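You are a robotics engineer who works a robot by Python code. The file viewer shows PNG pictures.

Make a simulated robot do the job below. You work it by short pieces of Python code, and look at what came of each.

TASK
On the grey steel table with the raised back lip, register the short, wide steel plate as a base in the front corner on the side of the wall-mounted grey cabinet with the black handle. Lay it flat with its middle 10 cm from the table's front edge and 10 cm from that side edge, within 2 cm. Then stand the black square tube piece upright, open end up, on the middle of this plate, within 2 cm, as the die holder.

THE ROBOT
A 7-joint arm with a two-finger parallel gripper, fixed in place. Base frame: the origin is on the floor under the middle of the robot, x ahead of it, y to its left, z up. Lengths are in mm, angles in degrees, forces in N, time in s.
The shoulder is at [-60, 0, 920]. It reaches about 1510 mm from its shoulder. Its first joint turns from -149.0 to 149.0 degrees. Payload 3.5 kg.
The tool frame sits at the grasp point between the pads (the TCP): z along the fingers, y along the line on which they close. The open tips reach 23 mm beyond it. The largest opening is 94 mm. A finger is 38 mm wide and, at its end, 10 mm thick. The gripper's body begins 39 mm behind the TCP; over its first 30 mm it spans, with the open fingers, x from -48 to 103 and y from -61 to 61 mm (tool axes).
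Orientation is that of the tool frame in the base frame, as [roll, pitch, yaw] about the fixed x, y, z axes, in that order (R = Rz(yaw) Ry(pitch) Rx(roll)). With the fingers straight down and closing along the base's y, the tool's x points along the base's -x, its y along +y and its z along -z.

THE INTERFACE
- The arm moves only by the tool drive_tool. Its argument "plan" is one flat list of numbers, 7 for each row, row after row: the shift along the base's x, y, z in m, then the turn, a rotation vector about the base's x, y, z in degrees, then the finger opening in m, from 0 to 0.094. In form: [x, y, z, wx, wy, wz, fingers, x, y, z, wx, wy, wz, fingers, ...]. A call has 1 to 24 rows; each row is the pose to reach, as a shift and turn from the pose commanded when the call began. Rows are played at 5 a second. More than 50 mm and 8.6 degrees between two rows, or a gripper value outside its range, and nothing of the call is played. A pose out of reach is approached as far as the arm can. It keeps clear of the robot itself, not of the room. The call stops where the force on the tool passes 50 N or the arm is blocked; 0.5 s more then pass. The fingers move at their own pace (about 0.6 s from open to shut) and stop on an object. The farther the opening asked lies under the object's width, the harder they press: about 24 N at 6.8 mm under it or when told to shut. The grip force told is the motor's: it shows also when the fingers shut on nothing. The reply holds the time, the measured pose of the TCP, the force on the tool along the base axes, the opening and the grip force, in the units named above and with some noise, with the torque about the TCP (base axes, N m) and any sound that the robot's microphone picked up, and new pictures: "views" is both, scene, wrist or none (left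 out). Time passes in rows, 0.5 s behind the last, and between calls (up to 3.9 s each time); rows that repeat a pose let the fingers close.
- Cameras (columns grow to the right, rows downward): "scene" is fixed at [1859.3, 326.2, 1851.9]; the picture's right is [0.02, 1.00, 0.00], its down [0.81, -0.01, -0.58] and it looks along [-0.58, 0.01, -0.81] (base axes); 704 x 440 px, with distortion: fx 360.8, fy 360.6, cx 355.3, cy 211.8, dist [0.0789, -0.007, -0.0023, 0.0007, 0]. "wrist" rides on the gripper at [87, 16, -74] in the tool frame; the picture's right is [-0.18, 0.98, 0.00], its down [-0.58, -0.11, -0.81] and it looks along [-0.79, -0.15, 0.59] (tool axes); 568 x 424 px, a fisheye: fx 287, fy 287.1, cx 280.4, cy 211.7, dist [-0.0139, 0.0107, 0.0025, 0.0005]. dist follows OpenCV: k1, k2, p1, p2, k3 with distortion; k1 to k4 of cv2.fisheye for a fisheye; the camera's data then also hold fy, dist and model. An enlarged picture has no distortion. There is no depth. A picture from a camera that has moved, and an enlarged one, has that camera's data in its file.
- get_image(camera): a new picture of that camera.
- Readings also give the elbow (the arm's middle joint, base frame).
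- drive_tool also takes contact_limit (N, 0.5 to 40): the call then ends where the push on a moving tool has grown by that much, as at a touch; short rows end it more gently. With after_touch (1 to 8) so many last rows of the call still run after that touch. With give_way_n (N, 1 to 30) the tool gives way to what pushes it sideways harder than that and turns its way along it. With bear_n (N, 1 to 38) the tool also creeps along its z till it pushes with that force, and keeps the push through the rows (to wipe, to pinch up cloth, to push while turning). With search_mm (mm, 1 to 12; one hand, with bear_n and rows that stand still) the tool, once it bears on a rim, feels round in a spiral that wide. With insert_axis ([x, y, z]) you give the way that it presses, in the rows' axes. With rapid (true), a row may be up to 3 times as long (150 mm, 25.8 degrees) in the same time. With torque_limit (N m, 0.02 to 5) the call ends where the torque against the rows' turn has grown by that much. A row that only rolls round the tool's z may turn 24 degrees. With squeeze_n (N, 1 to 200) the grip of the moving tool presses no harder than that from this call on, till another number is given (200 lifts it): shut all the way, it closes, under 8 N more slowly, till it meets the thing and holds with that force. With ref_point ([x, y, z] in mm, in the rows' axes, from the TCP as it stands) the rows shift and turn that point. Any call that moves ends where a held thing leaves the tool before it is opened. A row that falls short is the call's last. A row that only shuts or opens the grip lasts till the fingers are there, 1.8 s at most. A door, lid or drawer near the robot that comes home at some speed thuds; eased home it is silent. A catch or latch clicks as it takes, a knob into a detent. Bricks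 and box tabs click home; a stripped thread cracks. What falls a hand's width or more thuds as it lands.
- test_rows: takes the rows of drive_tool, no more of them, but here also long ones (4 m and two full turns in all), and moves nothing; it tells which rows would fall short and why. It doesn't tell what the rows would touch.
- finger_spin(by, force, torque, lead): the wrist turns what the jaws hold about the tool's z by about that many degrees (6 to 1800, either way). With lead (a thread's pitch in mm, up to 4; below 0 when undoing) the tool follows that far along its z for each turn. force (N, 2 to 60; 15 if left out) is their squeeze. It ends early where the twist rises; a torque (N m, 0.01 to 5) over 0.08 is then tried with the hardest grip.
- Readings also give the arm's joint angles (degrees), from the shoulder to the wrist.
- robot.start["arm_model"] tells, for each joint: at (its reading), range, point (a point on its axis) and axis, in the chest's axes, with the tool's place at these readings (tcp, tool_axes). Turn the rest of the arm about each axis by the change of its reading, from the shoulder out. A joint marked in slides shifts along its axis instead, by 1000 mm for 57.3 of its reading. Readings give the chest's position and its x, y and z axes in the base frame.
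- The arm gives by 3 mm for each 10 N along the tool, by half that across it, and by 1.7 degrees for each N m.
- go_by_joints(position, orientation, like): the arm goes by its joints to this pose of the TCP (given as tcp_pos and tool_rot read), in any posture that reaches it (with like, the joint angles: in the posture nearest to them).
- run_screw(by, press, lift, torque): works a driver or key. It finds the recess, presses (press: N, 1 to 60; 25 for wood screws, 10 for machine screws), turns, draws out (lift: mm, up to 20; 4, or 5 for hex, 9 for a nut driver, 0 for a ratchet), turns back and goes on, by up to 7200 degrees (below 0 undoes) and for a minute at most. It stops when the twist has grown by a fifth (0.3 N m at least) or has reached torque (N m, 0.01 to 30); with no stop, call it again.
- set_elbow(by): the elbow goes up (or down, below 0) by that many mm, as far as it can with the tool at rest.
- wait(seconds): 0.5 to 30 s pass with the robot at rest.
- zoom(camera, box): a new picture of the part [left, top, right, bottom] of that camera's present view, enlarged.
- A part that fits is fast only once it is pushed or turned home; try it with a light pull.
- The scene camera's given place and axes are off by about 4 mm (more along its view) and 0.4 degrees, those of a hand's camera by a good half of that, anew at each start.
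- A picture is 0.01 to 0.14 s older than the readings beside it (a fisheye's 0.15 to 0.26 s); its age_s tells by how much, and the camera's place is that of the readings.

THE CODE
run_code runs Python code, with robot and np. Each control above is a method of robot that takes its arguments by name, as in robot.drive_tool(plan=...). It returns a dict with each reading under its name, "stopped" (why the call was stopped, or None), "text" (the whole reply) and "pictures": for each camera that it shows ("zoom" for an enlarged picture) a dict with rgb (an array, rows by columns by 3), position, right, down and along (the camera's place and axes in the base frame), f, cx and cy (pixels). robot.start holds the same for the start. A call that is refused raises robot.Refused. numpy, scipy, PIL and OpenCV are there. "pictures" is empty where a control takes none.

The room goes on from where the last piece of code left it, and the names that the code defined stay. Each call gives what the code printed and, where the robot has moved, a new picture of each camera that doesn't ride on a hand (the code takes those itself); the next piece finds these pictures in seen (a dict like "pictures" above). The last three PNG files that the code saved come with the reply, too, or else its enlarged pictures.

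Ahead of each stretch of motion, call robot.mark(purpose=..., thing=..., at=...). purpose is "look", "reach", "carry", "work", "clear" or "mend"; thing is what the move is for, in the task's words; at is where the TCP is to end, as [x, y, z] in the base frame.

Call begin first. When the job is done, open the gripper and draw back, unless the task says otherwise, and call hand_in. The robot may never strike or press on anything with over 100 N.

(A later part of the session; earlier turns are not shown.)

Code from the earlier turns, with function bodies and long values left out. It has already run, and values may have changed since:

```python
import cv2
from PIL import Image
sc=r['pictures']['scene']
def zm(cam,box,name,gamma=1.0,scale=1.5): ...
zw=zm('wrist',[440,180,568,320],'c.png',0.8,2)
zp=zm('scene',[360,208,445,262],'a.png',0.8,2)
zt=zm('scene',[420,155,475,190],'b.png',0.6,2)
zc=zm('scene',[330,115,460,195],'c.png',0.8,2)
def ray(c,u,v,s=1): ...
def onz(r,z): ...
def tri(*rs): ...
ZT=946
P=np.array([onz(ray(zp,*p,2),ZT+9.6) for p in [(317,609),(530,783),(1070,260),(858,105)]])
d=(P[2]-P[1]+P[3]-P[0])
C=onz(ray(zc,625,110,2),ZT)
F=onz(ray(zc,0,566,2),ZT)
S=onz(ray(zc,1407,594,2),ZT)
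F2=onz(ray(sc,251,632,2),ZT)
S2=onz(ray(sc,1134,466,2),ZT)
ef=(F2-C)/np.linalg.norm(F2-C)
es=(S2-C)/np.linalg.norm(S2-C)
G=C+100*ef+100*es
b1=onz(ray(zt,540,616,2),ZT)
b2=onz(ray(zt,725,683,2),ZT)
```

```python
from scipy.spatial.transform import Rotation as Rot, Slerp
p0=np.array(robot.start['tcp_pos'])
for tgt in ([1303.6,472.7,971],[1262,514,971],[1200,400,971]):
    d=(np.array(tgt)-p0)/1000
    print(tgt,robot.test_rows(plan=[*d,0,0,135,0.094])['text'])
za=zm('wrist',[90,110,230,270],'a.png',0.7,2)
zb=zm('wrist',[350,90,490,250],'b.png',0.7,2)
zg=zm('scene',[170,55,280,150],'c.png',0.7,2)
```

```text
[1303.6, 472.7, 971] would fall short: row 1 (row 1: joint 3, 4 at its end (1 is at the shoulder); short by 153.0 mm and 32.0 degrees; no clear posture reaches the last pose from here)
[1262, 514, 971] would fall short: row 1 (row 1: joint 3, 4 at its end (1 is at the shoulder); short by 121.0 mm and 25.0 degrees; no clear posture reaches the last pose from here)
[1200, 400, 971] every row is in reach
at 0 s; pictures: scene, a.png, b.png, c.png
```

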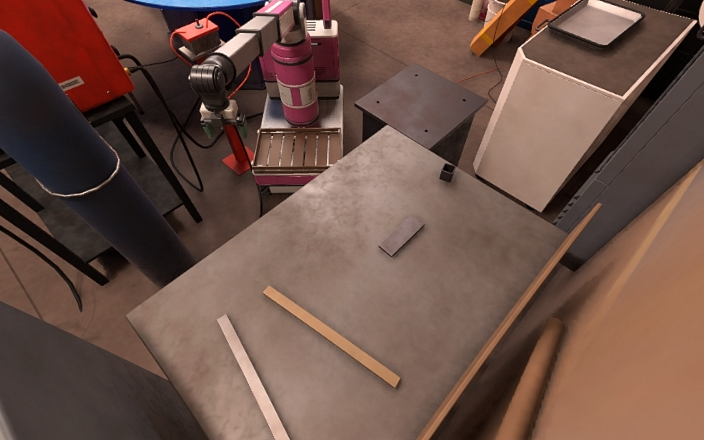

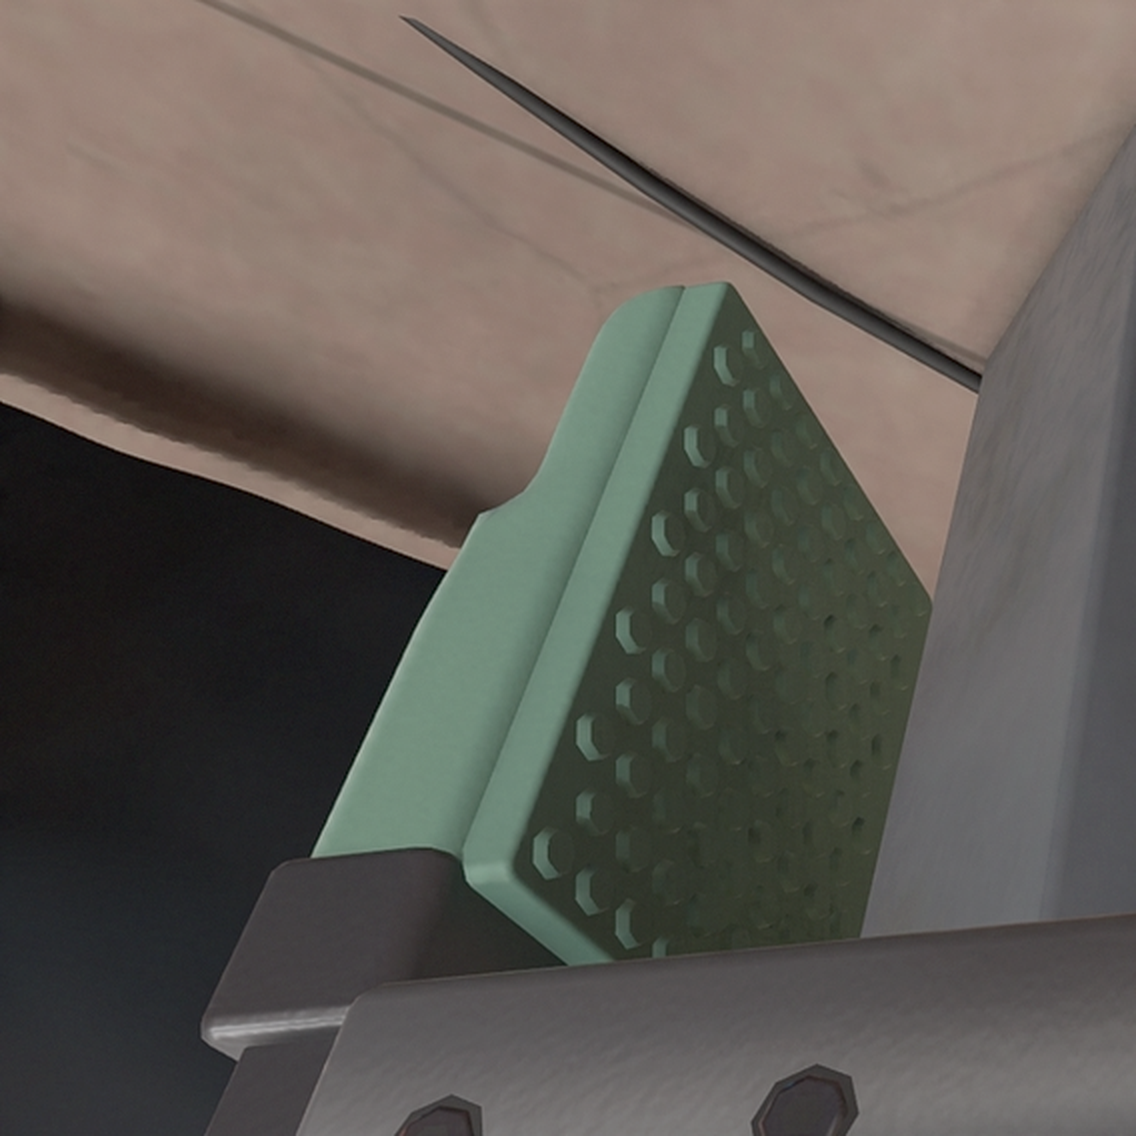

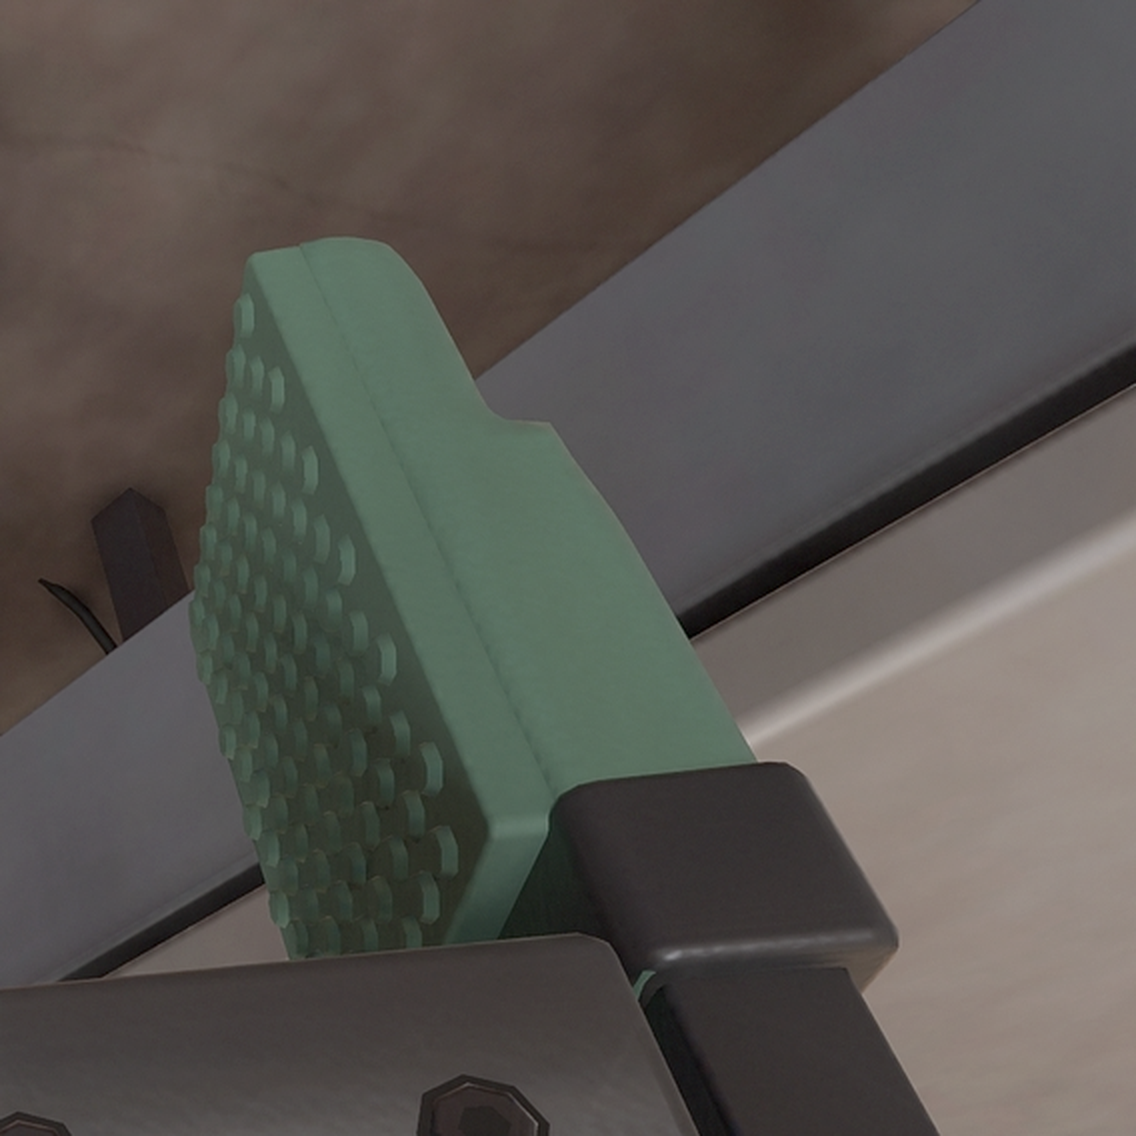

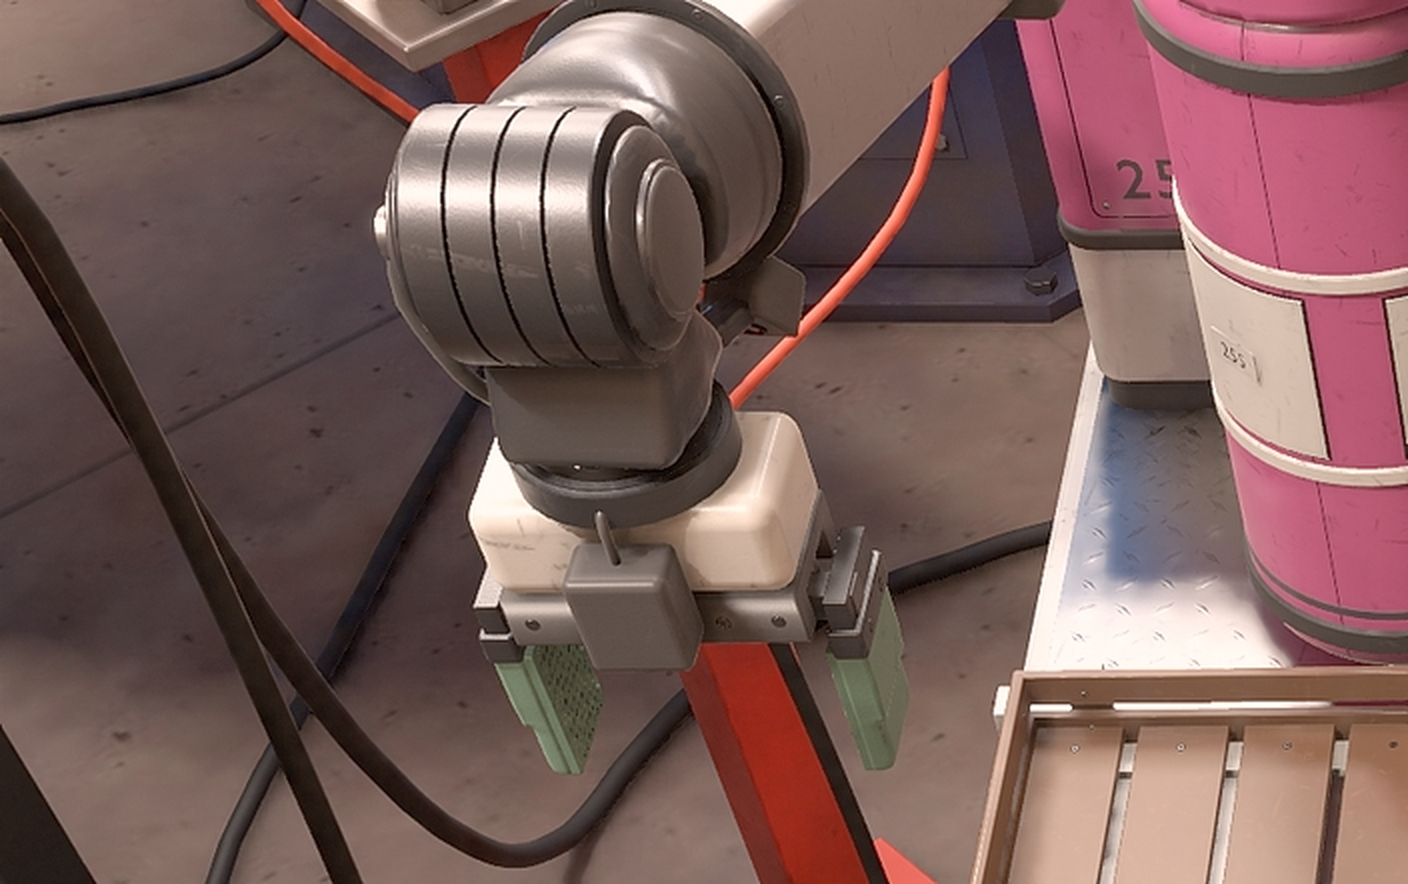

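```python
SH=np.array([-60,0,920.9])
def Rt(al,th):
    a,t=np.radians([al,th]);h=np.array([np.cos(a),np.sin(a),0]);up=np.array([0,0,1.])
    z=np.sin(t)*h-np.cos(t)*up;x=np.cos(t)*h+np.sin(t)*up
    return np.column_stack([x,np.cross(z,x),z])
def wd(p,R): return np.linalg.norm(p-172*R[:,2]-SH)
R0=Rot.from_euler('xyz',robot.start['tool_rot'],degrees=True).as_matrix()
# pad corners in tool frame
for z,y,pts in ((za,-47,[(728,281),(932,603),(512,868)]),(zb,47,[(249,254),(490,835)])):
    for q in pts:
        o,d=ray(z,*q,2);o=R0.T@(o-p0);d=R0.T@d;print(o+d*(np.sign(y)*48-o[1])/d[1])
PC=P.mean(0);pt=np.array([np.cos(np.radians(-45.2)),np.sin(np.radians(-45.2)),0]);pn=np.array([-pt[1],pt[0],0])
def pose_corner(cxy,al,th,clr):
    R=Rt(al,th);c=np.array([cxy[0],cxy[1],ZT+clr]);return c-R@np.array([-19,0,23.]),R
for al in (-5,-10,-15,-20):
  for th in (46,50,54):
    print(al,th,[round(wd(*pose_corner(PC+s*pt,al,th,2)),0) for s in (-10,0,10,20,30)], 'slack',round(94*np.cos(np.radians(al+45.2))-16*np.sin(np.radians(al+45.2))-49.4,1))
def rel(p,R,pc,Rc): return [*((p-pc)/1000),*Rot.from_matrix(R@Rc.T).as_rotvec(degrees=True)]
for al,th,s in ((-10,50,10),(-10,50,20),(-10,50,30),(-15,54,20),(-12,52,15)):
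    p,R=pose_corner(PC+s*pt,al,th,2)
    pm=(p+p0)/2+[0,0,40];Rm=Rt(265,10)
    print(al,th,s,round(wd(p,R),1),robot.test_rows(plan=rel(pm,Rm,p0,R0)+[.094]+rel(p,R,p0,R0)+[.094])['text'])
```

```text
[ 17.9 -48.   25.2]
[-19.  -48.   25.2]
[ 17.6 -48.  -25.3]
[16.1 48.  27.9]
[ 15.5  48.  -24.3]
-5 46 [np.float64(1336.0), np.float64(1340.0), np.float64(1344.0), np.float64(1348.0), np.float64(1352.0)] slack 12.1
-5 50 [np.float64(1326.0), np.float64(1330.0), np.float64(1334.0), np.float64(1338.0), np.float64(1342.0)] slack 12.1
-5 54 [np.float64(1316.0), np.float64(1320.0), np.float64(1324.0), np.float64(1328.0), np.float64(1332.0)] slack 12.1
-10 46 [np.float64(1341.0), np.float64(1345.0), np.float64(1349.0), np.float64(1353.0), np.float64(1357.0)] slack 18.2
-10 50 [np.float64(1332.0), np.float64(1336.0), np.float64(1339.0), np.float64(1343.0), np.float64(1347.0)] slack 18.2
-10 54 [np.float64(1323.0), np.float64(1326.0), np.float64(1330.0), np.float64(1334.0), np.float64(1338.0)] slack 18.2
-15 46 [np.float64(1348.0), np.float64(1351.0), np.float64(1355.0), np.float64(1359.0), np.float64(1363.0)] slack 23.8
-15 50 [np.float64(1339.0), np.float64(1342.0), np.float64(1346.0), np.float64(1350.0), np.float64(1354.0)] slack 23.8
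-15 54 [np.float64(1330.0), np.float64(1334.0), np.float64(1337.0), np.float64(1341.0), np.float64(1345.0)] slack 23.8
-20 46 [np.float64(1355.0), np.float64(1359.0), np.float64(1362.0), np.float64(1366.0), np.float64(1370.0)] slack 28.8
-20 50 [np.float64(1346.0), np.float64(1350.0), np.float64(1354.0), np.float64(1358.0), np.float64(1361.0)] slack 28.8
-20 54 [np.float64(1338.0), np.float64(1342.0), np.float64(1346.0), np.float64(1349.0), np.float64(1353.0)] slack 28.8
-10 50 10 1339.5 would fall short: row 1, 2 (row 1: the arm would meet the robot's body; short by 268.0 mm and 73.0 degrees; another posture of the arm reaches the last pose)
-10 50 20 1343.4 would fall short: row 1, 2 (row 1: the arm would meet the robot's body; short by 266.0 mm and 73.0 degrees; another posture of the arm reaches the last pose)
-10 50 30 1347.4 would fall short: row 1, 2 (row 1: the arm would meet the robot's body; short by 265.0 mm and 73.0 degrees; no clear posture reaches the last pose from here)
-15 54 20 1341.3 would fall short: row 1, 2 (row 1: the arm would meet the robot's body; short by 266.0 mm and 73.0 degrees; another posture of the arm reaches the last pose)
-12 52 15 1339.4 would fall short: row 1, 2 (row 1: the arm would meet the robot's body; short by 266.0 mm and 73.0 degrees; another posture of the arm reaches the last pose)
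at 0 s; pictures: scene
```

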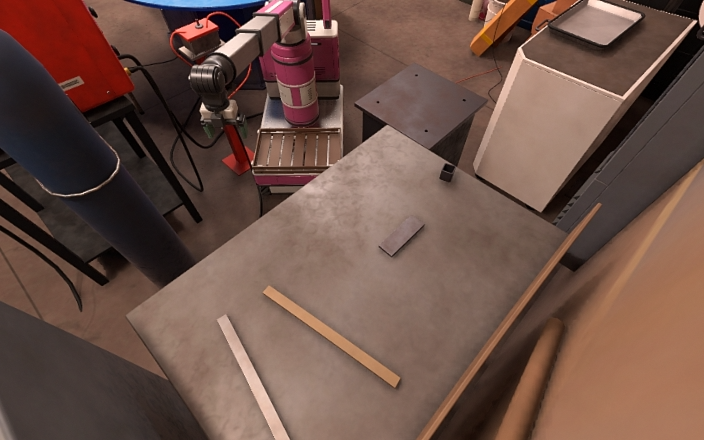

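```python
from scipy.optimize import least_squares
AM=robot.start['arm_model'];CH=np.array([-60,0,920.])
def fk(q):
    R=np.eye(3);t=np.zeros(3)
    for i in range(7):
        a=np.array(AM['axis'][i]);a/=np.linalg.norm(a);dq=q[i]-AM['at'][i];p=np.array(AM['point'][i])
        if AM['slides'][i]: Ri=np.eye(3);ti=a*dq*1000/57.2958
        else: Ri=Rot.from_rotvec(a*np.radians(dq)).as_matrix();ti=p-Ri@p
        t=R@ti+t;R=R@Ri
    return R@np.array(AM['tcp'])+t+CH,R@np.array(AM['tool_axes']).T
q0=np.array(AM['at']);print(fk(q0))
def ik(p,R,qi):
    def ex(x): return np.array([x[0],x[1],x[2],x[2],x[3],x[4],x[5]])
    def f(x):
        a,B=fk(ex(x));return np.r_[a-p,5*Rot.from_matrix(B@R.T).as_rotvec(degrees=True)]
    s=least_squares(f,[qi[0],qi[1],(qi[2]+qi[3])/2,*qi[4:]]);return ex(s.x)
AL,TH,SS=-13,53,15
pS,RS=pose_corner(PC+SS*pt,AL,TH,2)
qS=ik(pS,RS,[-22,97,22,22,30,-50,-150]);print(qS,wd(pS,RS))
for g in ([-22,97,22,22,-30,-50,-150],[-22,97,22,22,30,-50,150],[-22,97,22,22,130,50,30]): print(ik(pS,RS,g))
print('vertical',ik(np.array([1197,367,971]),Rt(-45,0),qS),ik(np.array([960,464,971]),Rt(-45,0),qS),ik(np.array([1077.5,639,976]),Rt(-28,0),qS))
```

```text
(array([ 974.4,  -63.8, 1073.2]), array([[-1.,  0.,  0.],
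       [ 0.,  1.,  0.],
       [ 0.,  0., -1.]]))
[ -21.9   96.8   22.9   22.9  -34.   -54.6 -135.9] 1338.587179014727
[ -21.9   96.8   22.9   22.9  -34.   -54.6 -135.9]
[-21.9  96.8  22.9  22.9 -34.  -54.6 224.1]
[-21.9  96.8  22.9  22.9 145.9  54.6  44.1]
vertical [ -16.3   99.6   22.6   22.6   -0.   -99.6 -118.7] [ -24.5  101.2   17.3   17.3   -0.  -101.2 -110.5] [ -29.3   99.9   22.5   22.5   -0.   -99.9 -122.7]
at 0 s; pictures: none, as the robot has not moved
```

```python
pc=p0.copy();Rc=np.diag([-1.,1,-1])
def rows(poses):
    out=[]
    for p,R,g in poses: out+=rel(np.array(p,float),R,pc,Rc)+[g/1000]
    return [float(x) for x in out]
def steps(poses):
    ps=[(pc,Rc)]+[(np.array(p),R) for p,R,g in poses]
    return np.array([np.linalg.norm(b[0]-a[0]) for a,b in zip(ps,ps[1:])]),np.array([np.degrees(Rot.from_matrix(b[1]@a[1].T).magnitude()) for a,b in zip(ps,ps[1:])])
def resample(fn,n,ein=(.45,.8),eout=(.8,.45),vl=50,vr=8.6):
    us=np.linspace(0,1,401);ps=[fn(u) for u in us]
    c=[max(np.linalg.norm(b[0]-a[0])/vl,np.degrees(Rot.from_matrix(b[1]@a[1].T).magnitude())/vr)+1e-9 for a,b in zip(ps,ps[1:])]
    c=np.r_[0,np.cumsum(c)];w=np.r_[ein,np.ones(n-len(ein)-len(eout)),eout]
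    return [fn(np.interp(x,c,us)) for x in np.cumsum(w)/w.sum()*c[-1]]
pPre=pS+np.array([-6,-2,32]);qPre=ik(pPre,RS,qS);print(qPre,wd(pPre,RS))
off=p0-fk(q0)[0]
def path(u):
    q=q0+(qPre-q0)*u
    q[5]=q0[5]+(qPre[5]-q0[5])*(1-(1-u)**2)
    q[1]=q0[1]+(qPre[1]-q0[1])*(u**1.2)
    p,R=fk(q);return p+off*(1-u),R,94
A=resample(path,24,ein=(.55,),eout=(.85,.5))
print(*steps(A),sep='\n');print(np.array([a[0] for a in A]))
print(robot.test_rows(plan=rows(A))['text'])
```

```text
[ -21.9   98.2   22.8   22.8  -33.5  -55.8 -136.8] 1336.5307654983367
[15.5 28.3 28.2 28.1 27.9 27.8 27.8 27.7 27.7 27.8 27.9 28.  28.1 28.3
 28.4 28.6 28.8 28.9 29.1 29.3 29.4 29.5 25.1 14.8]
[4.2 7.7 7.7 7.7 7.7 7.7 7.7 7.7 7.7 7.7 7.7 7.7 7.7 7.7 7.7 7.7 7.7 7.7
 7.7 7.7 7.7 7.7 6.5 3.8]
[[ 986.9  -55.3 1071.1]
 [1011.   -40.6 1070.8]
 [1034.5  -24.9 1070.5]
 [1057.2   -8.4 1070.3]
 [1079.     9.1 1070.1]
 [1099.9   27.5 1070.1]
 [1119.9   46.8 1069.9]
 [1138.8   67.1 1069.6]
 [1156.8   88.2 1069.2]
 [1173.7  110.2 1068.4]
 [1189.7  133.1 1067.3]
 [1204.6  156.7 1065.8]
 [1218.4  181.1 1063.9]
 [1231.2  206.1 1061.4]
 [1243.   231.8 1058.4]
 [1253.8  258.  1054.8]
 [1263.5  284.8 1050.6]
 [1272.2  312.  1045.7]
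 [1279.9  339.5 1040.2]
 [1286.5  367.3 1034.1]
 [1292.2  395.3 1027.3]
 [1296.8  423.5 1020. ]
 [1299.9  447.5 1013.2]
 [1301.4  461.6 1009. ]]
every row is in reach
at 0 s; pictures: scene
```

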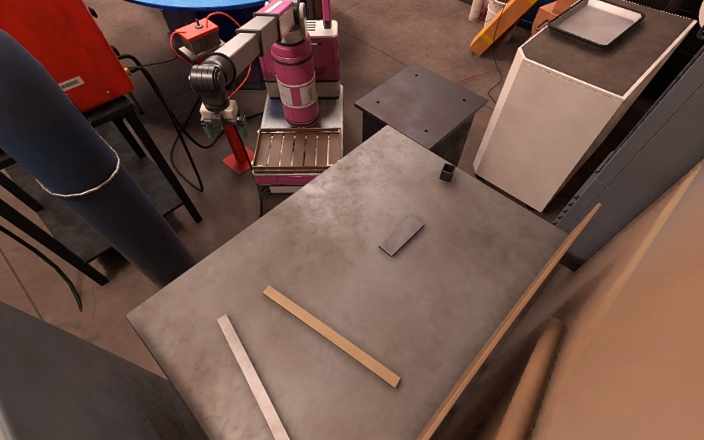

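```python
HP=np.array([[x,y,z] for x in(-19,19) for y in(-58,58) for z in(25,)]+[[x,y,z] for x in(-48,125) for y in(-65,65) for z in(-39,-130)],float)
low=min((p+HP@R.T)[:,2].min() for p,R,g in A);print('lowest',low)
def go(poses,**kw):
    global pc,Rc
    r=robot.drive_tool(plan=rows(poses),**kw);print(r['text'])
    if r['stopped'] is None: pc=np.array(poses[-1][0],float);Rc=poses[-1][1]
    else: pc=np.array(r['tcp_pos'],float);Rc=Rot.from_euler('xyz',r['tool_rot'],degrees=True).as_matrix()
    return r
assert low>ZT+25
robot.mark(purpose='reach',thing='short, wide steel plate',at=[float(x) for x in pS])
r=go(A,views='wrist');print(pc,Rot.from_matrix(Rc).as_euler('xyz',degrees=True))
w1=r['pictures']['wrist'];Image.fromarray(w1['rgb']).resize((1420,1060),Image.LANCZOS).save('w.png')
zs1=zm('scene',[330,160,480,270],'a.png',0.8,2)
```

```text
lowest 978.7963698778251
clock: 5.3
tcp_pos: [1302.1, 460.8, 1007.0]
tool_rot: [179.8, -53.1, -12.8]
wrist_force: [0.6, -0.2, 0.2]
ft_torque: [0.04, 0.03, -0.03]
opening: 93.9
grip_force: 0.1
joint angles: [-21.8, 98.3, 22.2, 23.4, -33.6, -55.7, -136.9]
elbow: [1075.2, 452.2, 1098.0]
joints allow a turn about the tool's z of: [310.0, -30.0]
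chest position: [-60.1, -0.6, 918.4]
chest axes: [[1.0, 0.0, -0.0001], [0.0, 1.0, -0.001], [0.0001, 0.001, 1.0]]
[1301.4  461.6 1009. ] [180. -53. -13.]
at 5 s; pictures: scene, w.png, a.png
```

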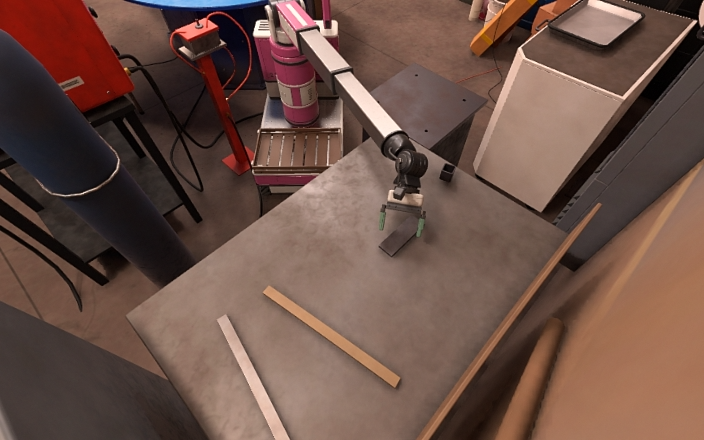

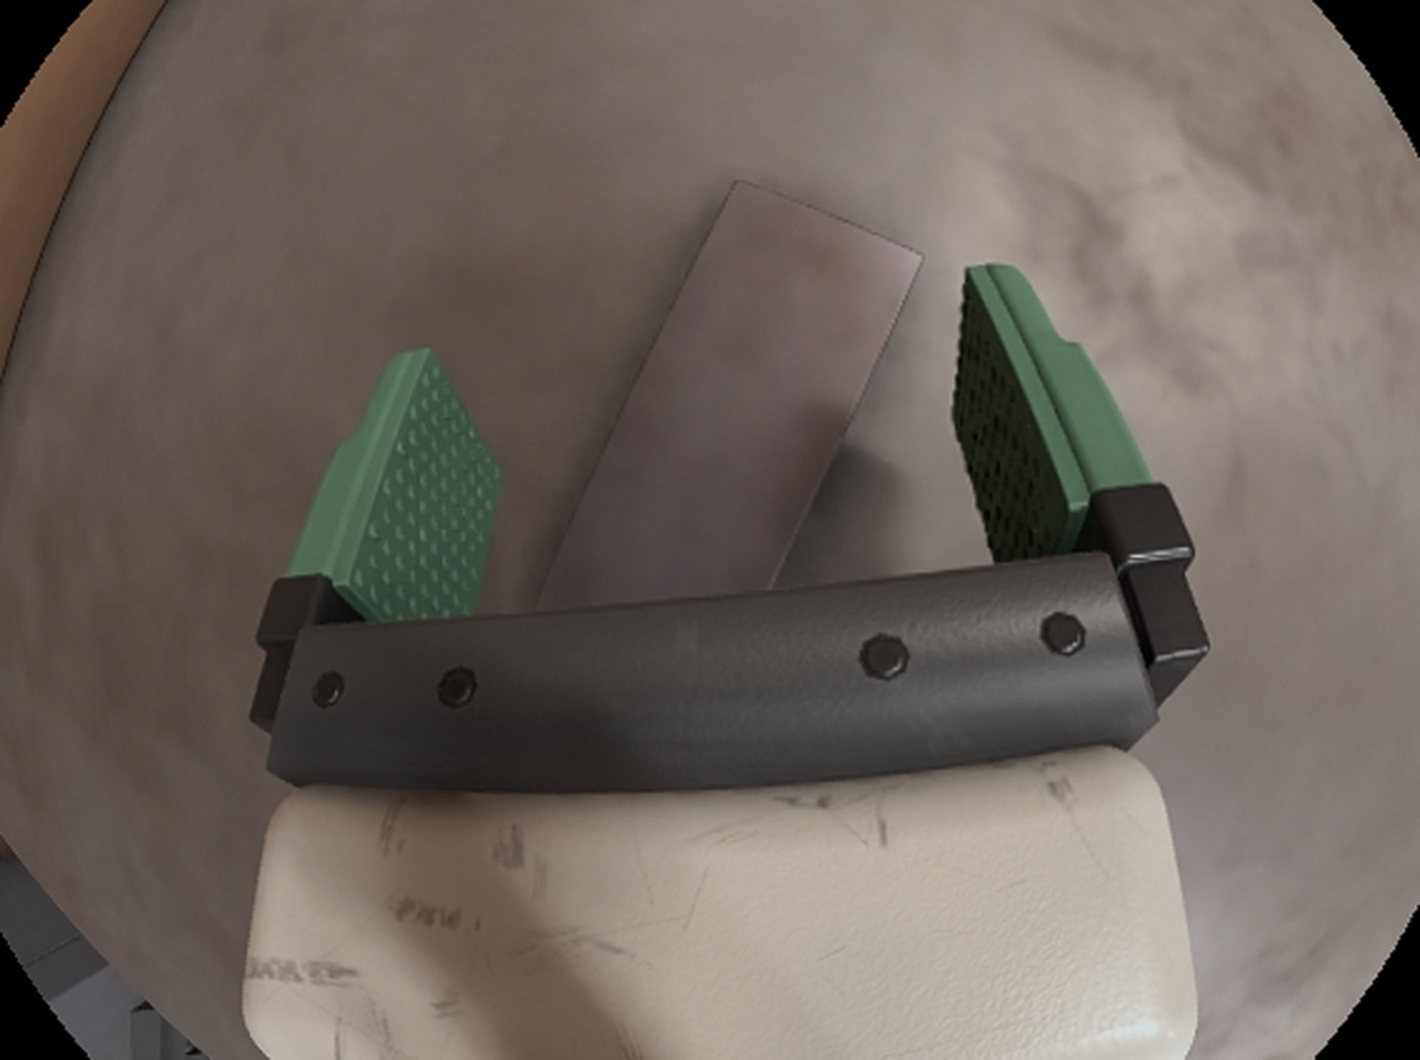

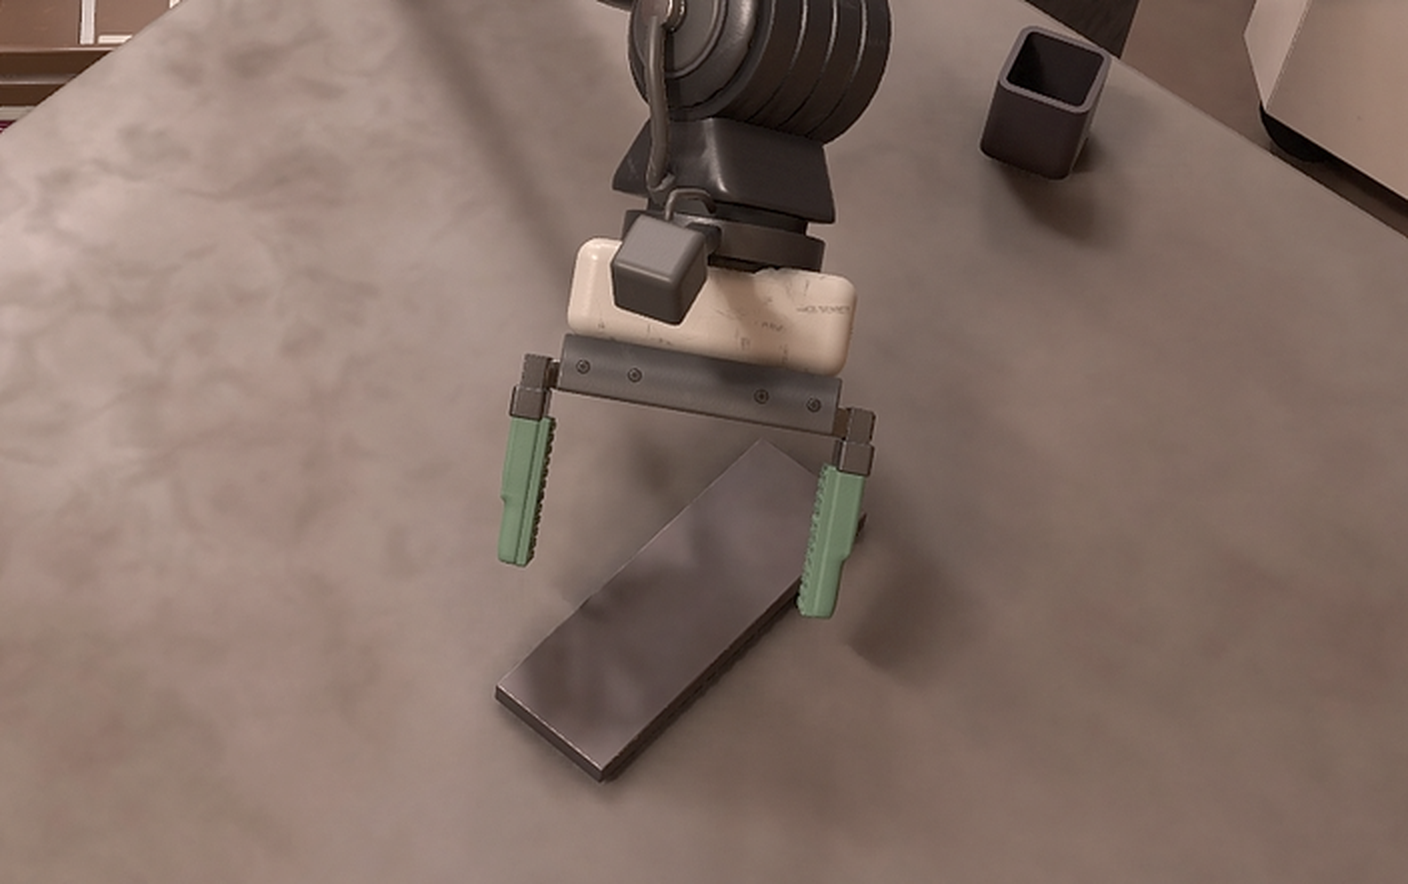

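```python
r=robot.get_image(camera='wrist');w1=r['pictures']['wrist'];print(r['text']);print(w1['position'])
for q in [(923,256),(736,180),(772,590),(537,607)]:
    x=onz(ray(w1,*q,2.5),955.6);print(x,(x-PC)@pt,(x-PC)@pn)
print(tri(ray(w1,923,256,2.5),ray(zp,317,609,2)),tri(ray(w1,736,180,2.5),ray(zp,530,783,2)))
print(tri(ray(w1,923,256,2.5),ray(zw,707,484,2)),tri(ray(w1,736,180,2.5),ray(zw,735,516,2)))
def proj(c,X,s=1):
    d=np.atleast_2d(X)-c['position'];v=np.c_[d@c['right'],d@c['down'],d@c['along']]
    K=np.array([[c['f'],0,c['cx']],[0,c.get('fy',c['f']),c['cy']],[0,0,1.]])
    if c.get('model')=='fisheye': uv=cv2.fisheye.projectPoints(v[None],np.zeros(3),np.zeros(3),K,np.array(c['dist']))[0][0]
    elif c.get('model')=='radial': uv=cv2.projectPoints(v,np.zeros(3),np.zeros(3),K,np.array(c['dist']))[0][:,0]
    else: uv=v[:,:2]/v[:,2:]*c['f']+[c['cx'],c['cy']]
    return (uv+.5)*s-.5
pm=np.array([1302.1,460.8,1007.0]);Rm=Rot.from_euler('xyz',[179.8,-53.1,-12.8],degrees=True).as_matrix()
tips=np.array([[19,48,23],[19,-48,23],[-19,48,23],[-19,-48,23.]])
print(proj(zs1,pm+tips@Rm.T,2));print(proj(w1,pm+tips@Rm.T,2.5))
zs2=zm('scene',[370,205,440,260],'a.png',0.8,2);print(proj(zs2,pm+tips@Rm.T,2))
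```

```text
taken
[1292.1  446.7 1119.7]
[1341.3  398.3  955.6] 79.37173279428406 -25.718752061529862
[1376.3  433.5  955.6] 79.05804808673678 23.902934447029022
[1278.9  459.7  955.6] -8.189436466504628 -26.742052313217684
[1292.9  515.4  955.6] -37.785239350829045 22.469487414955967
(array([1340.6,  400.7,  959.5]), [1.3, 1.3]) (array([1375.2,  435.1,  958.3]), [1.4, 1.4])
(array([1340.5,  398.9,  955.9]), [0.8, 0.8]) (array([1375.6,  433.9,  955.6]), [0.8, 0.8])
[[517.1 559.8]
 [794.9 609.1]
 [522.6 553. ]
 [790.2 600.5]]
[[970.8 272.4]
 [419.8 357. ]
 [956.6 431.3]
 [498.3 488. ]]
[[323.9 396.8]
 [878.6 495.4]
 [334.8 383.3]
 [869.3 478.2]]
at 5 s; pictures: a.png
```

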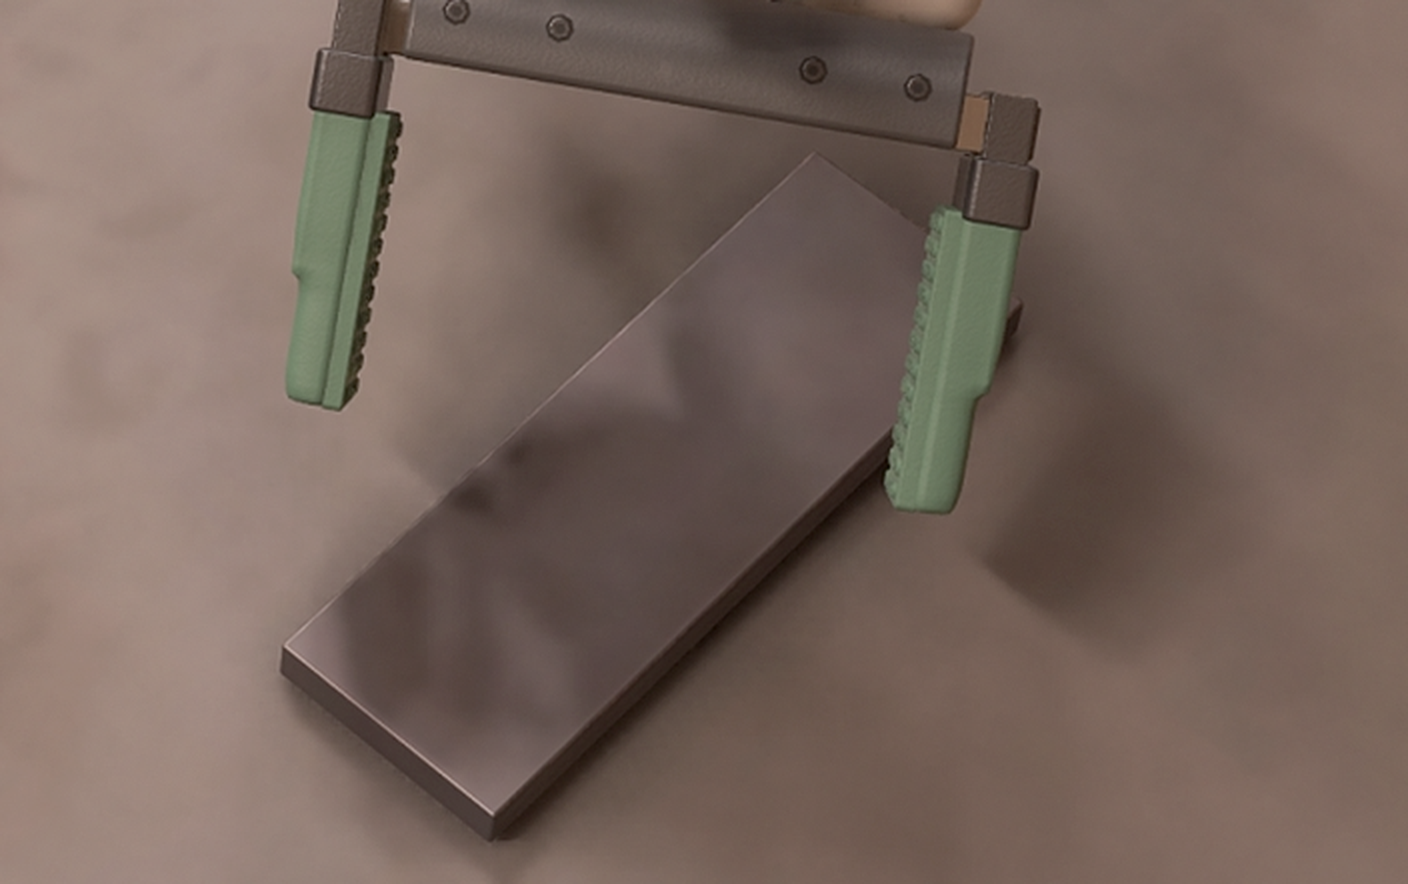

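```python
PC2=PC+np.array([1.4,-3.3,0])
pS,RS=pose_corner(PC2+8*pt,AL,TH,2);print(pS,wd(pS,RS))
D=[]
a=pc.copy()
for f,zz in ((.2,27),(.42,22),(.64,17),(.85,12.5),(1,8.5),(1,5.5),(1,3.5),(1,2),(1,.5),(1,-1),(1,-2.5),(1,-4)):
    p=a+(pS-a)*f;p[2]=pS[2]+zz;D.append((p,RS,94))
print(robot.test_rows(plan=rows(D))['text'])
robot.mark(purpose='reach',thing='short, wide steel plate',at=[float(x) for x in pS])
r=go(D,contact_limit=3,views='wrist')
w2=r['pictures']['wrist'];Image.fromarray(w2['rgb']).resize((1420,1060),Image.LANCZOS).save('w.png')
zs2=zm('scene',[370,205,440,260],'a.png',0.8,2)
```

```text
[1303.9  465.3  977. ] 1335.950766281515
every row is in reach
clock: 7.9
tcp_pos: [1305.9, 465.1, 978.8]
tool_rot: [179.9, -53.1, -12.9]
wrist_force: [0.8, -0.1, 3.0]
ft_torque: [0.08, -0.05, 0.02]
opening: 93.9
grip_force: 0.1
joint angles: [-21.9, 97.0, 22.4, 23.3, -34.2, -54.8, -135.8]
elbow: [1081.7, 458.3, 1072.4]
joints allow a turn about the tool's z of: [300.0, -30.0]
chest position: [-60.2, -0.6, 918.4]
chest axes: [[1.0, 0.0, 0.0], [0.0, 1.0, -0.001], [0.0, 0.001, 1.0]]
stopped in row 10: the force on the tool changed by as much as was asked; the commanded pose now lies on the row's line, as far along as the tool got
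at 8 s; pictures: scene, w.png, a.png
```

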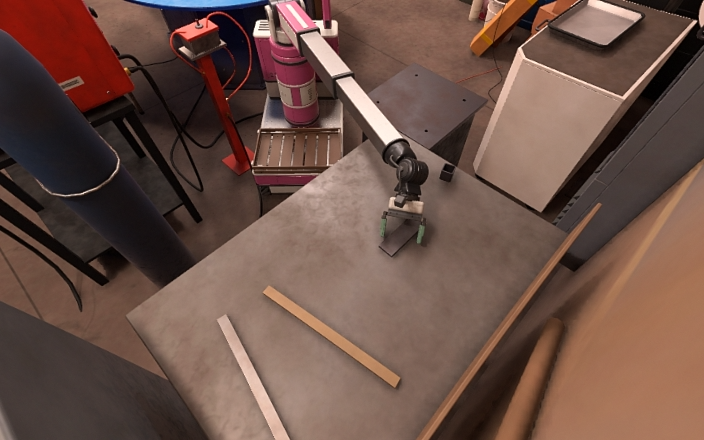

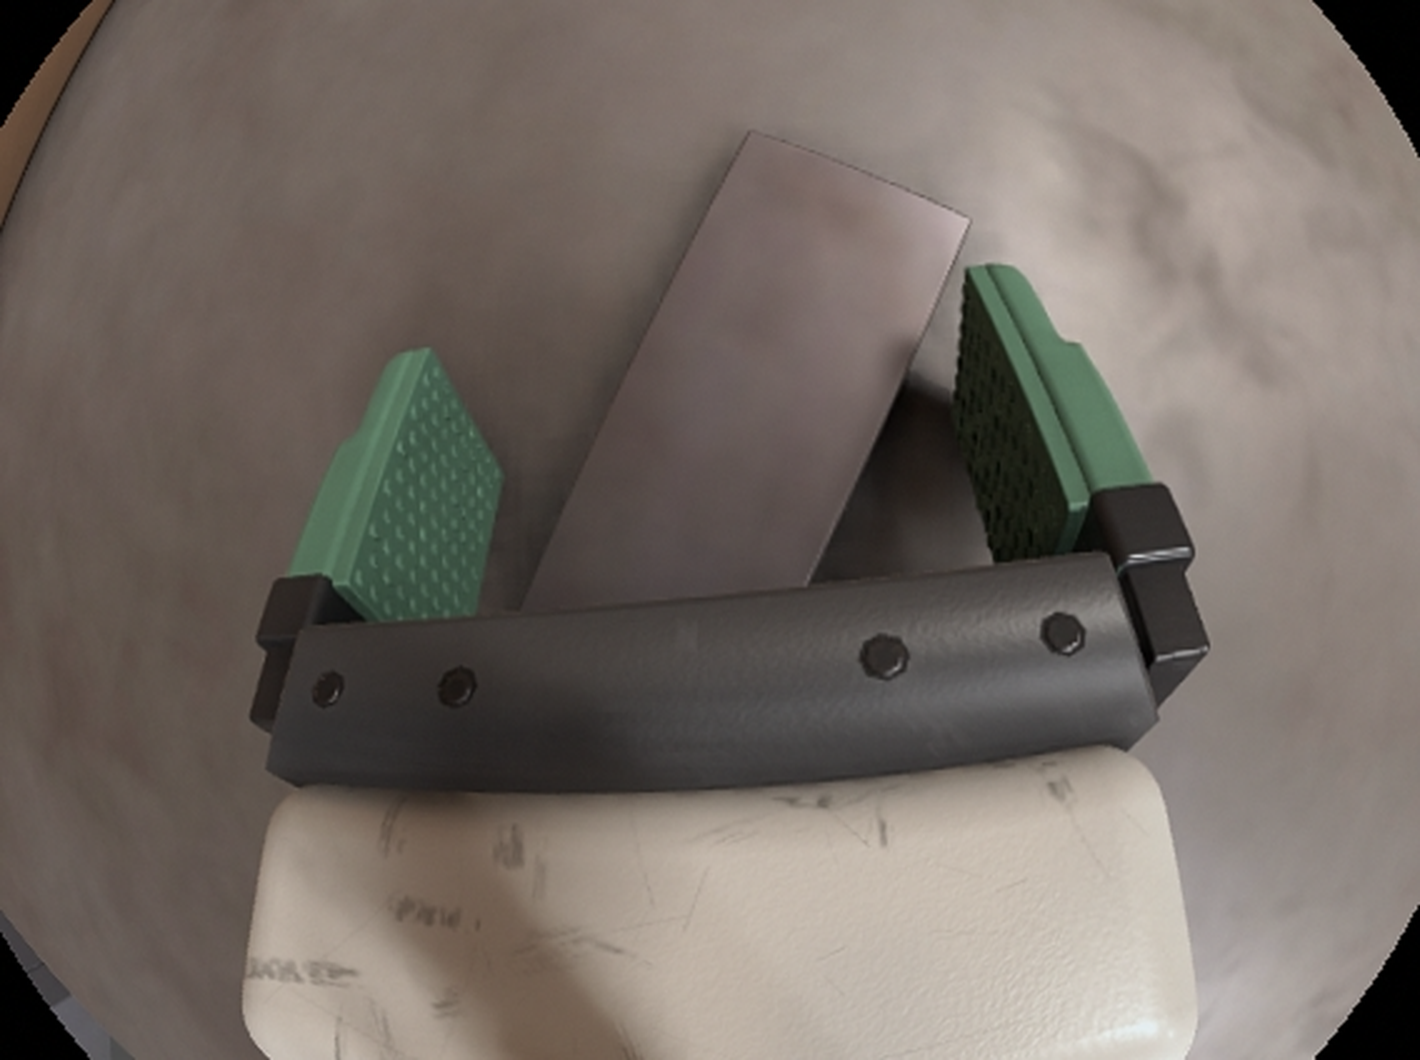

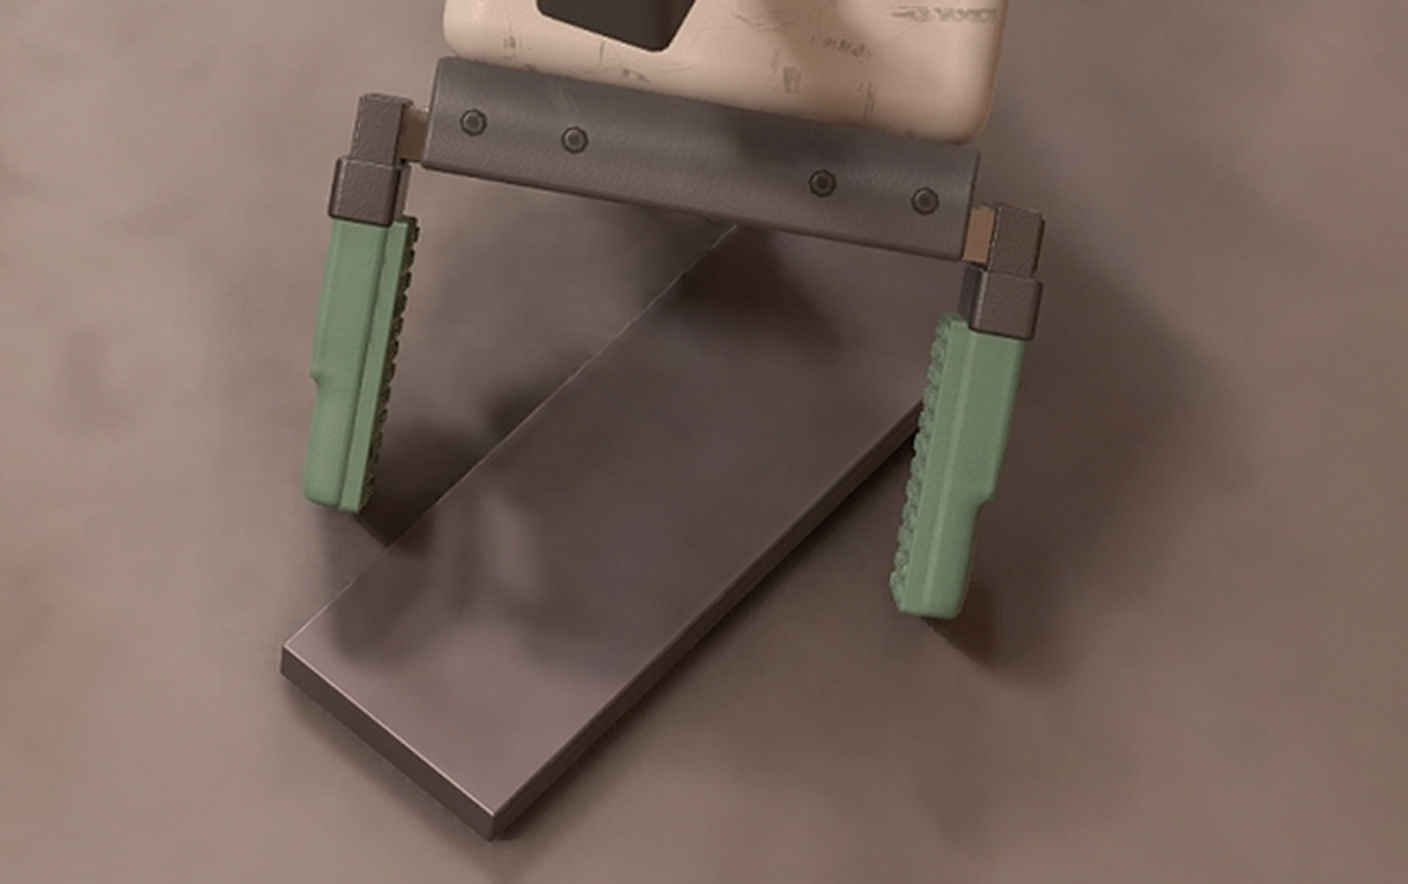

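```python
pc=np.array([pS[0]+1,pS[1]-.5,978.8]);Rc=RS
ws=[robot.get_image(camera='wrist')['pictures']['wrist'] for i in range(4)];print([x['position'] for x in ws],w2['position'])
print(tri(ray(w1,923,256,2.5),ray(w2,971,219,2.5)),tri(ray(w1,736,180,2.5),ray(w2,750,130,2.5)))
print(tri(ray(w2,971,219,2.5),ray(zp,317,609,2)),tri(ray(w2,750,130,2.5),ray(zp,530,783,2)))
for q in [(971,219),(750,130),(806,585),(522,608)]:
    x=onz(ray(w2,*q,2.5),958.5);print(x,(x-PC)@pt,(x-PC)@pn)
ZT=949.6
def unit(a): return np.array([np.cos(np.radians(a)),np.sin(np.radians(a)),0])
def sm(u): u=np.clip(u,0,1);return u*u*(3-2*u)
F0=pc+RS@np.array([-19,-47,23.]);print(F0)
def mk(dirn,L,al1,g1=56):
    def fn(u):
        al=AL+(al1-AL)*sm(u/.75);th=TH*(1-sm((u-.08)/.92)**1.5 if u>.08 else 1);g=94+(g1-94)*sm(u/.6)
        th=TH*(1-np.clip((u-.1)/.9,0,1)**1.6)
        F=F0+unit(dirn)*L*u;F[2]=ZT+2.2*sm(u/.03)
        R=Rt(al,th);return F-R@np.array([-19,-g/2,23.]),R,g
    return fn
def sim(fn,c,ang,mu=1.0,rho=42,N=700,show=True):
    c=c[:2].copy();prev=None
    for k in range(N+1):
        p,R,g=fn(k/N);th=np.arccos(np.clip(-R[2,2],-1,1));dep=7
        pts=[]
        for s in(-1,1):
            pts+=[(s,(p+R@np.array([-19,s*g/2,23-dep/np.cos(th)]))[:2]),(s,(p+R@np.array([-19+min(38,dep/max(np.sin(th),1e-6)),s*g/2,23]))[:2])]
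        for it in range(30):
            hit=False
            for j,(s,x) in enumerate(pts):
                t=unit(ang)[:2];n=np.array([-t[1],t[0]]);r=x-c;pen=24.8+s*(r@n)
                if pen>1e-4:
                    hit=True;nn=s*n;rp=np.array([-r[1],r[0]]);M=np.eye(2)+np.outer(rp,rp)/rho**2
                    sl=(r@t-prev[j]) if prev is not None else 0
                    f=np.linalg.solve(M,nn*pen+t*sl)
                    if abs(f@t)>mu*(f@nn):
                        d=nn+t*mu*np.sign(f@t);f=d*pen/(nn@M@d)
                    c+=f;ang+=np.degrees(rp@f/rho**2)
            if not hit:break
        t=unit(ang)[:2];prev=[(x-c)@t for s,x in pts]
        if (show and k%70==0) or k==N: print(k/N,c,round(ang,1),'hand',round(np.degrees(np.arctan2(R[0,1],-R[1,1])),1),round(np.degrees(th)),round(g),'t',round((p[:2]-c)@t,1),'wd',round(wd(p,R)),'wd grasp',round(wd(np.r_[c,975],Rt(0,0))))
PC3=PC+2.5*pt-1.3*pn
for dirn,L,al1 in((220,160,-45),(210,155,-45),(215,158,-35)):
    print(dirn,L,al1);sim(mk(dirn,L,al1),PC3,-45.2);sim(mk(dirn,L,al1),PC3,-45.2,rho=79,show=False);sim(mk(dirn,L,al1),PC3,-45.2,mu=.5,rho=60,show=False)
```

```text
[array([1295.4,  452.6, 1090.7]), array([1295.4,  452.6, 1090.7]), array([1295.4,  452.6, 1090.7]), array([1295.4,  452.6, 1090.7])] [1295.4  452.6 1090.7]
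(array([1346.2,  393.2,  938.5]), [0.2, 0.2]) (array([1385.2,  432.2,  938.3]), [0.1, 0.1])
(array([1339.9,  401.4,  957.8]), [0.7, 0.7]) (array([1374.5,  435.7,  957. ]), [1.0, 1.0])
[1339.4  400.9  958.5] 76.10729039079439 -25.228397518017875
[1373.4  435.   958.5] 75.97078618628879 22.93518397442312
[1283.6  457.   958.5] -2.9396290502961917 -25.332380548323744
[1297.   511.2  958.5] -31.988936777691094 22.433778204801573
[1322.2  509.   949.8]
220 160 -45
0.0 [1304.5  470. ] -45.2 hand -13.0 53 94 t 4.0 wd 1337 wd grasp 1461
0.1 [1302.   466.6] -42.4 hand -14.6 53 91 t -0.6 wd 1324 wd grasp 1457
0.2 [1295.4  457.3] -34.0 hand -18.6 51 84 t -10.2 wd 1318 wd grasp 1448
0.3 [1289.4  448.8] -25.2 hand -24.3 48 75 t -19.9 wd 1319 wd grasp 1440
0.4 [1281.3  437.6] -17.7 hand -30.6 44 66 t -26.4 wd 1324 wd grasp 1429
0.5 [1273.   425.4] -15.2 hand -36.7 39 59 t -30.3 wd 1330 wd grasp 1417
0.6 [1261.1  410.5] -25.7 hand -41.7 32 56 t -31.2 wd 1333 wd grasp 1402
0.7 [1248.9  396.9] -29.9 hand -44.6 25 56 t -30.8 wd 1332 wd grasp 1386
0.8 [1240.3  381.3] -32.8 hand -45.0 18 56 t -33.1 wd 1329 wd grasp 1374
0.9 [1237.   360.2] -36.4 hand -45.0 9 56 t -42.8 wd 1327 wd grasp 1365
1.0 [1225.6  349.3] -36.3 hand -45.0 0 56 t -40.0 wd 1327 wd grasp 1351
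1.0 [1220.1  353.3] -36.3 hand -45.0 0 56 t -33.2 wd 1327 wd grasp 1347
1.0 [1218.   354.8] -36.3 hand -45.0 0 56 t -30.7 wd 1327 wd grasp 1346
210 155 -45
0.0 [1304.5  470. ] -45.2 hand -13.0 53 94 t 4.0 wd 1337 wd grasp 1461
0.1 [1302.2  467.9] -42.4 hand -14.6 53 91 t -2.4 wd 1324 wd grasp 1458
0.2 [1295.1  461.5] -33.2 hand -18.6 51 84 t -12.6 wd 1318 wd grasp 1449
0.3 [1288.3  455.8] -23.8 hand -24.3 48 75 t -22.7 wd 1319 wd grasp 1441
0.4 [1279.5  447.3] -15.3 hand -30.6 44 66 t -29.6 wd 1324 wd grasp 1430
0.5 [1270.3  437.3] -15.2 hand -36.7 39 59 t -33.6 wd 1330 wd grasp 1418
0.6 [1257.   424.2] -25.7 hand -41.7 32 56 t -34.5 wd 1332 wd grasp 1402
0.7 [1243.6  413. ] -29.9 hand -44.6 25 56 t -34.1 wd 1330 wd grasp 1386
0.8 [1233.7  399.8] -32.8 hand -45.0 18 56 t -36.4 wd 1327 wd grasp 1373
0.9 [1229.2  381. ] -36.4 hand -45.0 9 56 t -46.2 wd 1325 wd grasp 1363
1.0 [1216.6  372.6] -36.3 hand -45.0 0 56 t -43.4 wd 1323 wd grasp 1349
1.0 [1210.1  377.5] -36.3 hand -45.0 0 56 t -35.2 wd 1323 wd grasp 1344
1.0 [1208.8  378.3] -36.3 hand -45.0 0 56 t -33.8 wd 1323 wd grasp 1343
215 158 -35
0.0 [1304.5  470. ] -45.2 hand -13.0 53 94 t 4.0 wd 1337 wd grasp 1461
0.1 [1302.   467.2] -42.3 hand -14.1 53 91 t -1.2 wd 1324 wd grasp 1458
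0.2 [1295.1  459.1] -33.3 hand -16.9 51 84 t -10.3 wd 1316 wd grasp 1448
0.3 [1288.6  451.9] -24.0 hand -20.7 48 75 t -19.3 wd 1315 wd grasp 1440
0.4 [1280.8  442.9] -15.5 hand -25.1 44 66 t -25.6 wd 1317 wd grasp 1430
0.5 [1272.7  433.5] -7.9 hand -29.3 39 59 t -29.4 wd 1320 wd grasp 1420
0.6 [1261.6  420.4] -16.8 hand -32.7 32 56 t -30.3 wd 1322 wd grasp 1405
0.7 [1249.9  408.5] -20.1 hand -34.7 25 56 t -29.9 wd 1323 wd grasp 1391
0.8 [1241.6  394.9] -22.8 hand -35.0 18 56 t -32.2 wd 1324 wd grasp 1379
0.9 [1239.4  376.8] -26.4 hand -35.0 9 56 t -41.9 wd 1326 wd grasp 1372
1.0 [1227.4  367.3] -26.3 hand -35.0 0 56 t -39.1 wd 1329 wd grasp 1358
1.0 [1222.7  369.6] -26.3 hand -35.0 0 56 t -33.9 wd 1329 wd grasp 1354
1.0 [1221.3  370.2] -26.3 hand -35.0 0 56 t -32.4 wd 1329 wd grasp 1353
at 8 s; pictures: none, as the robot has not moved
```

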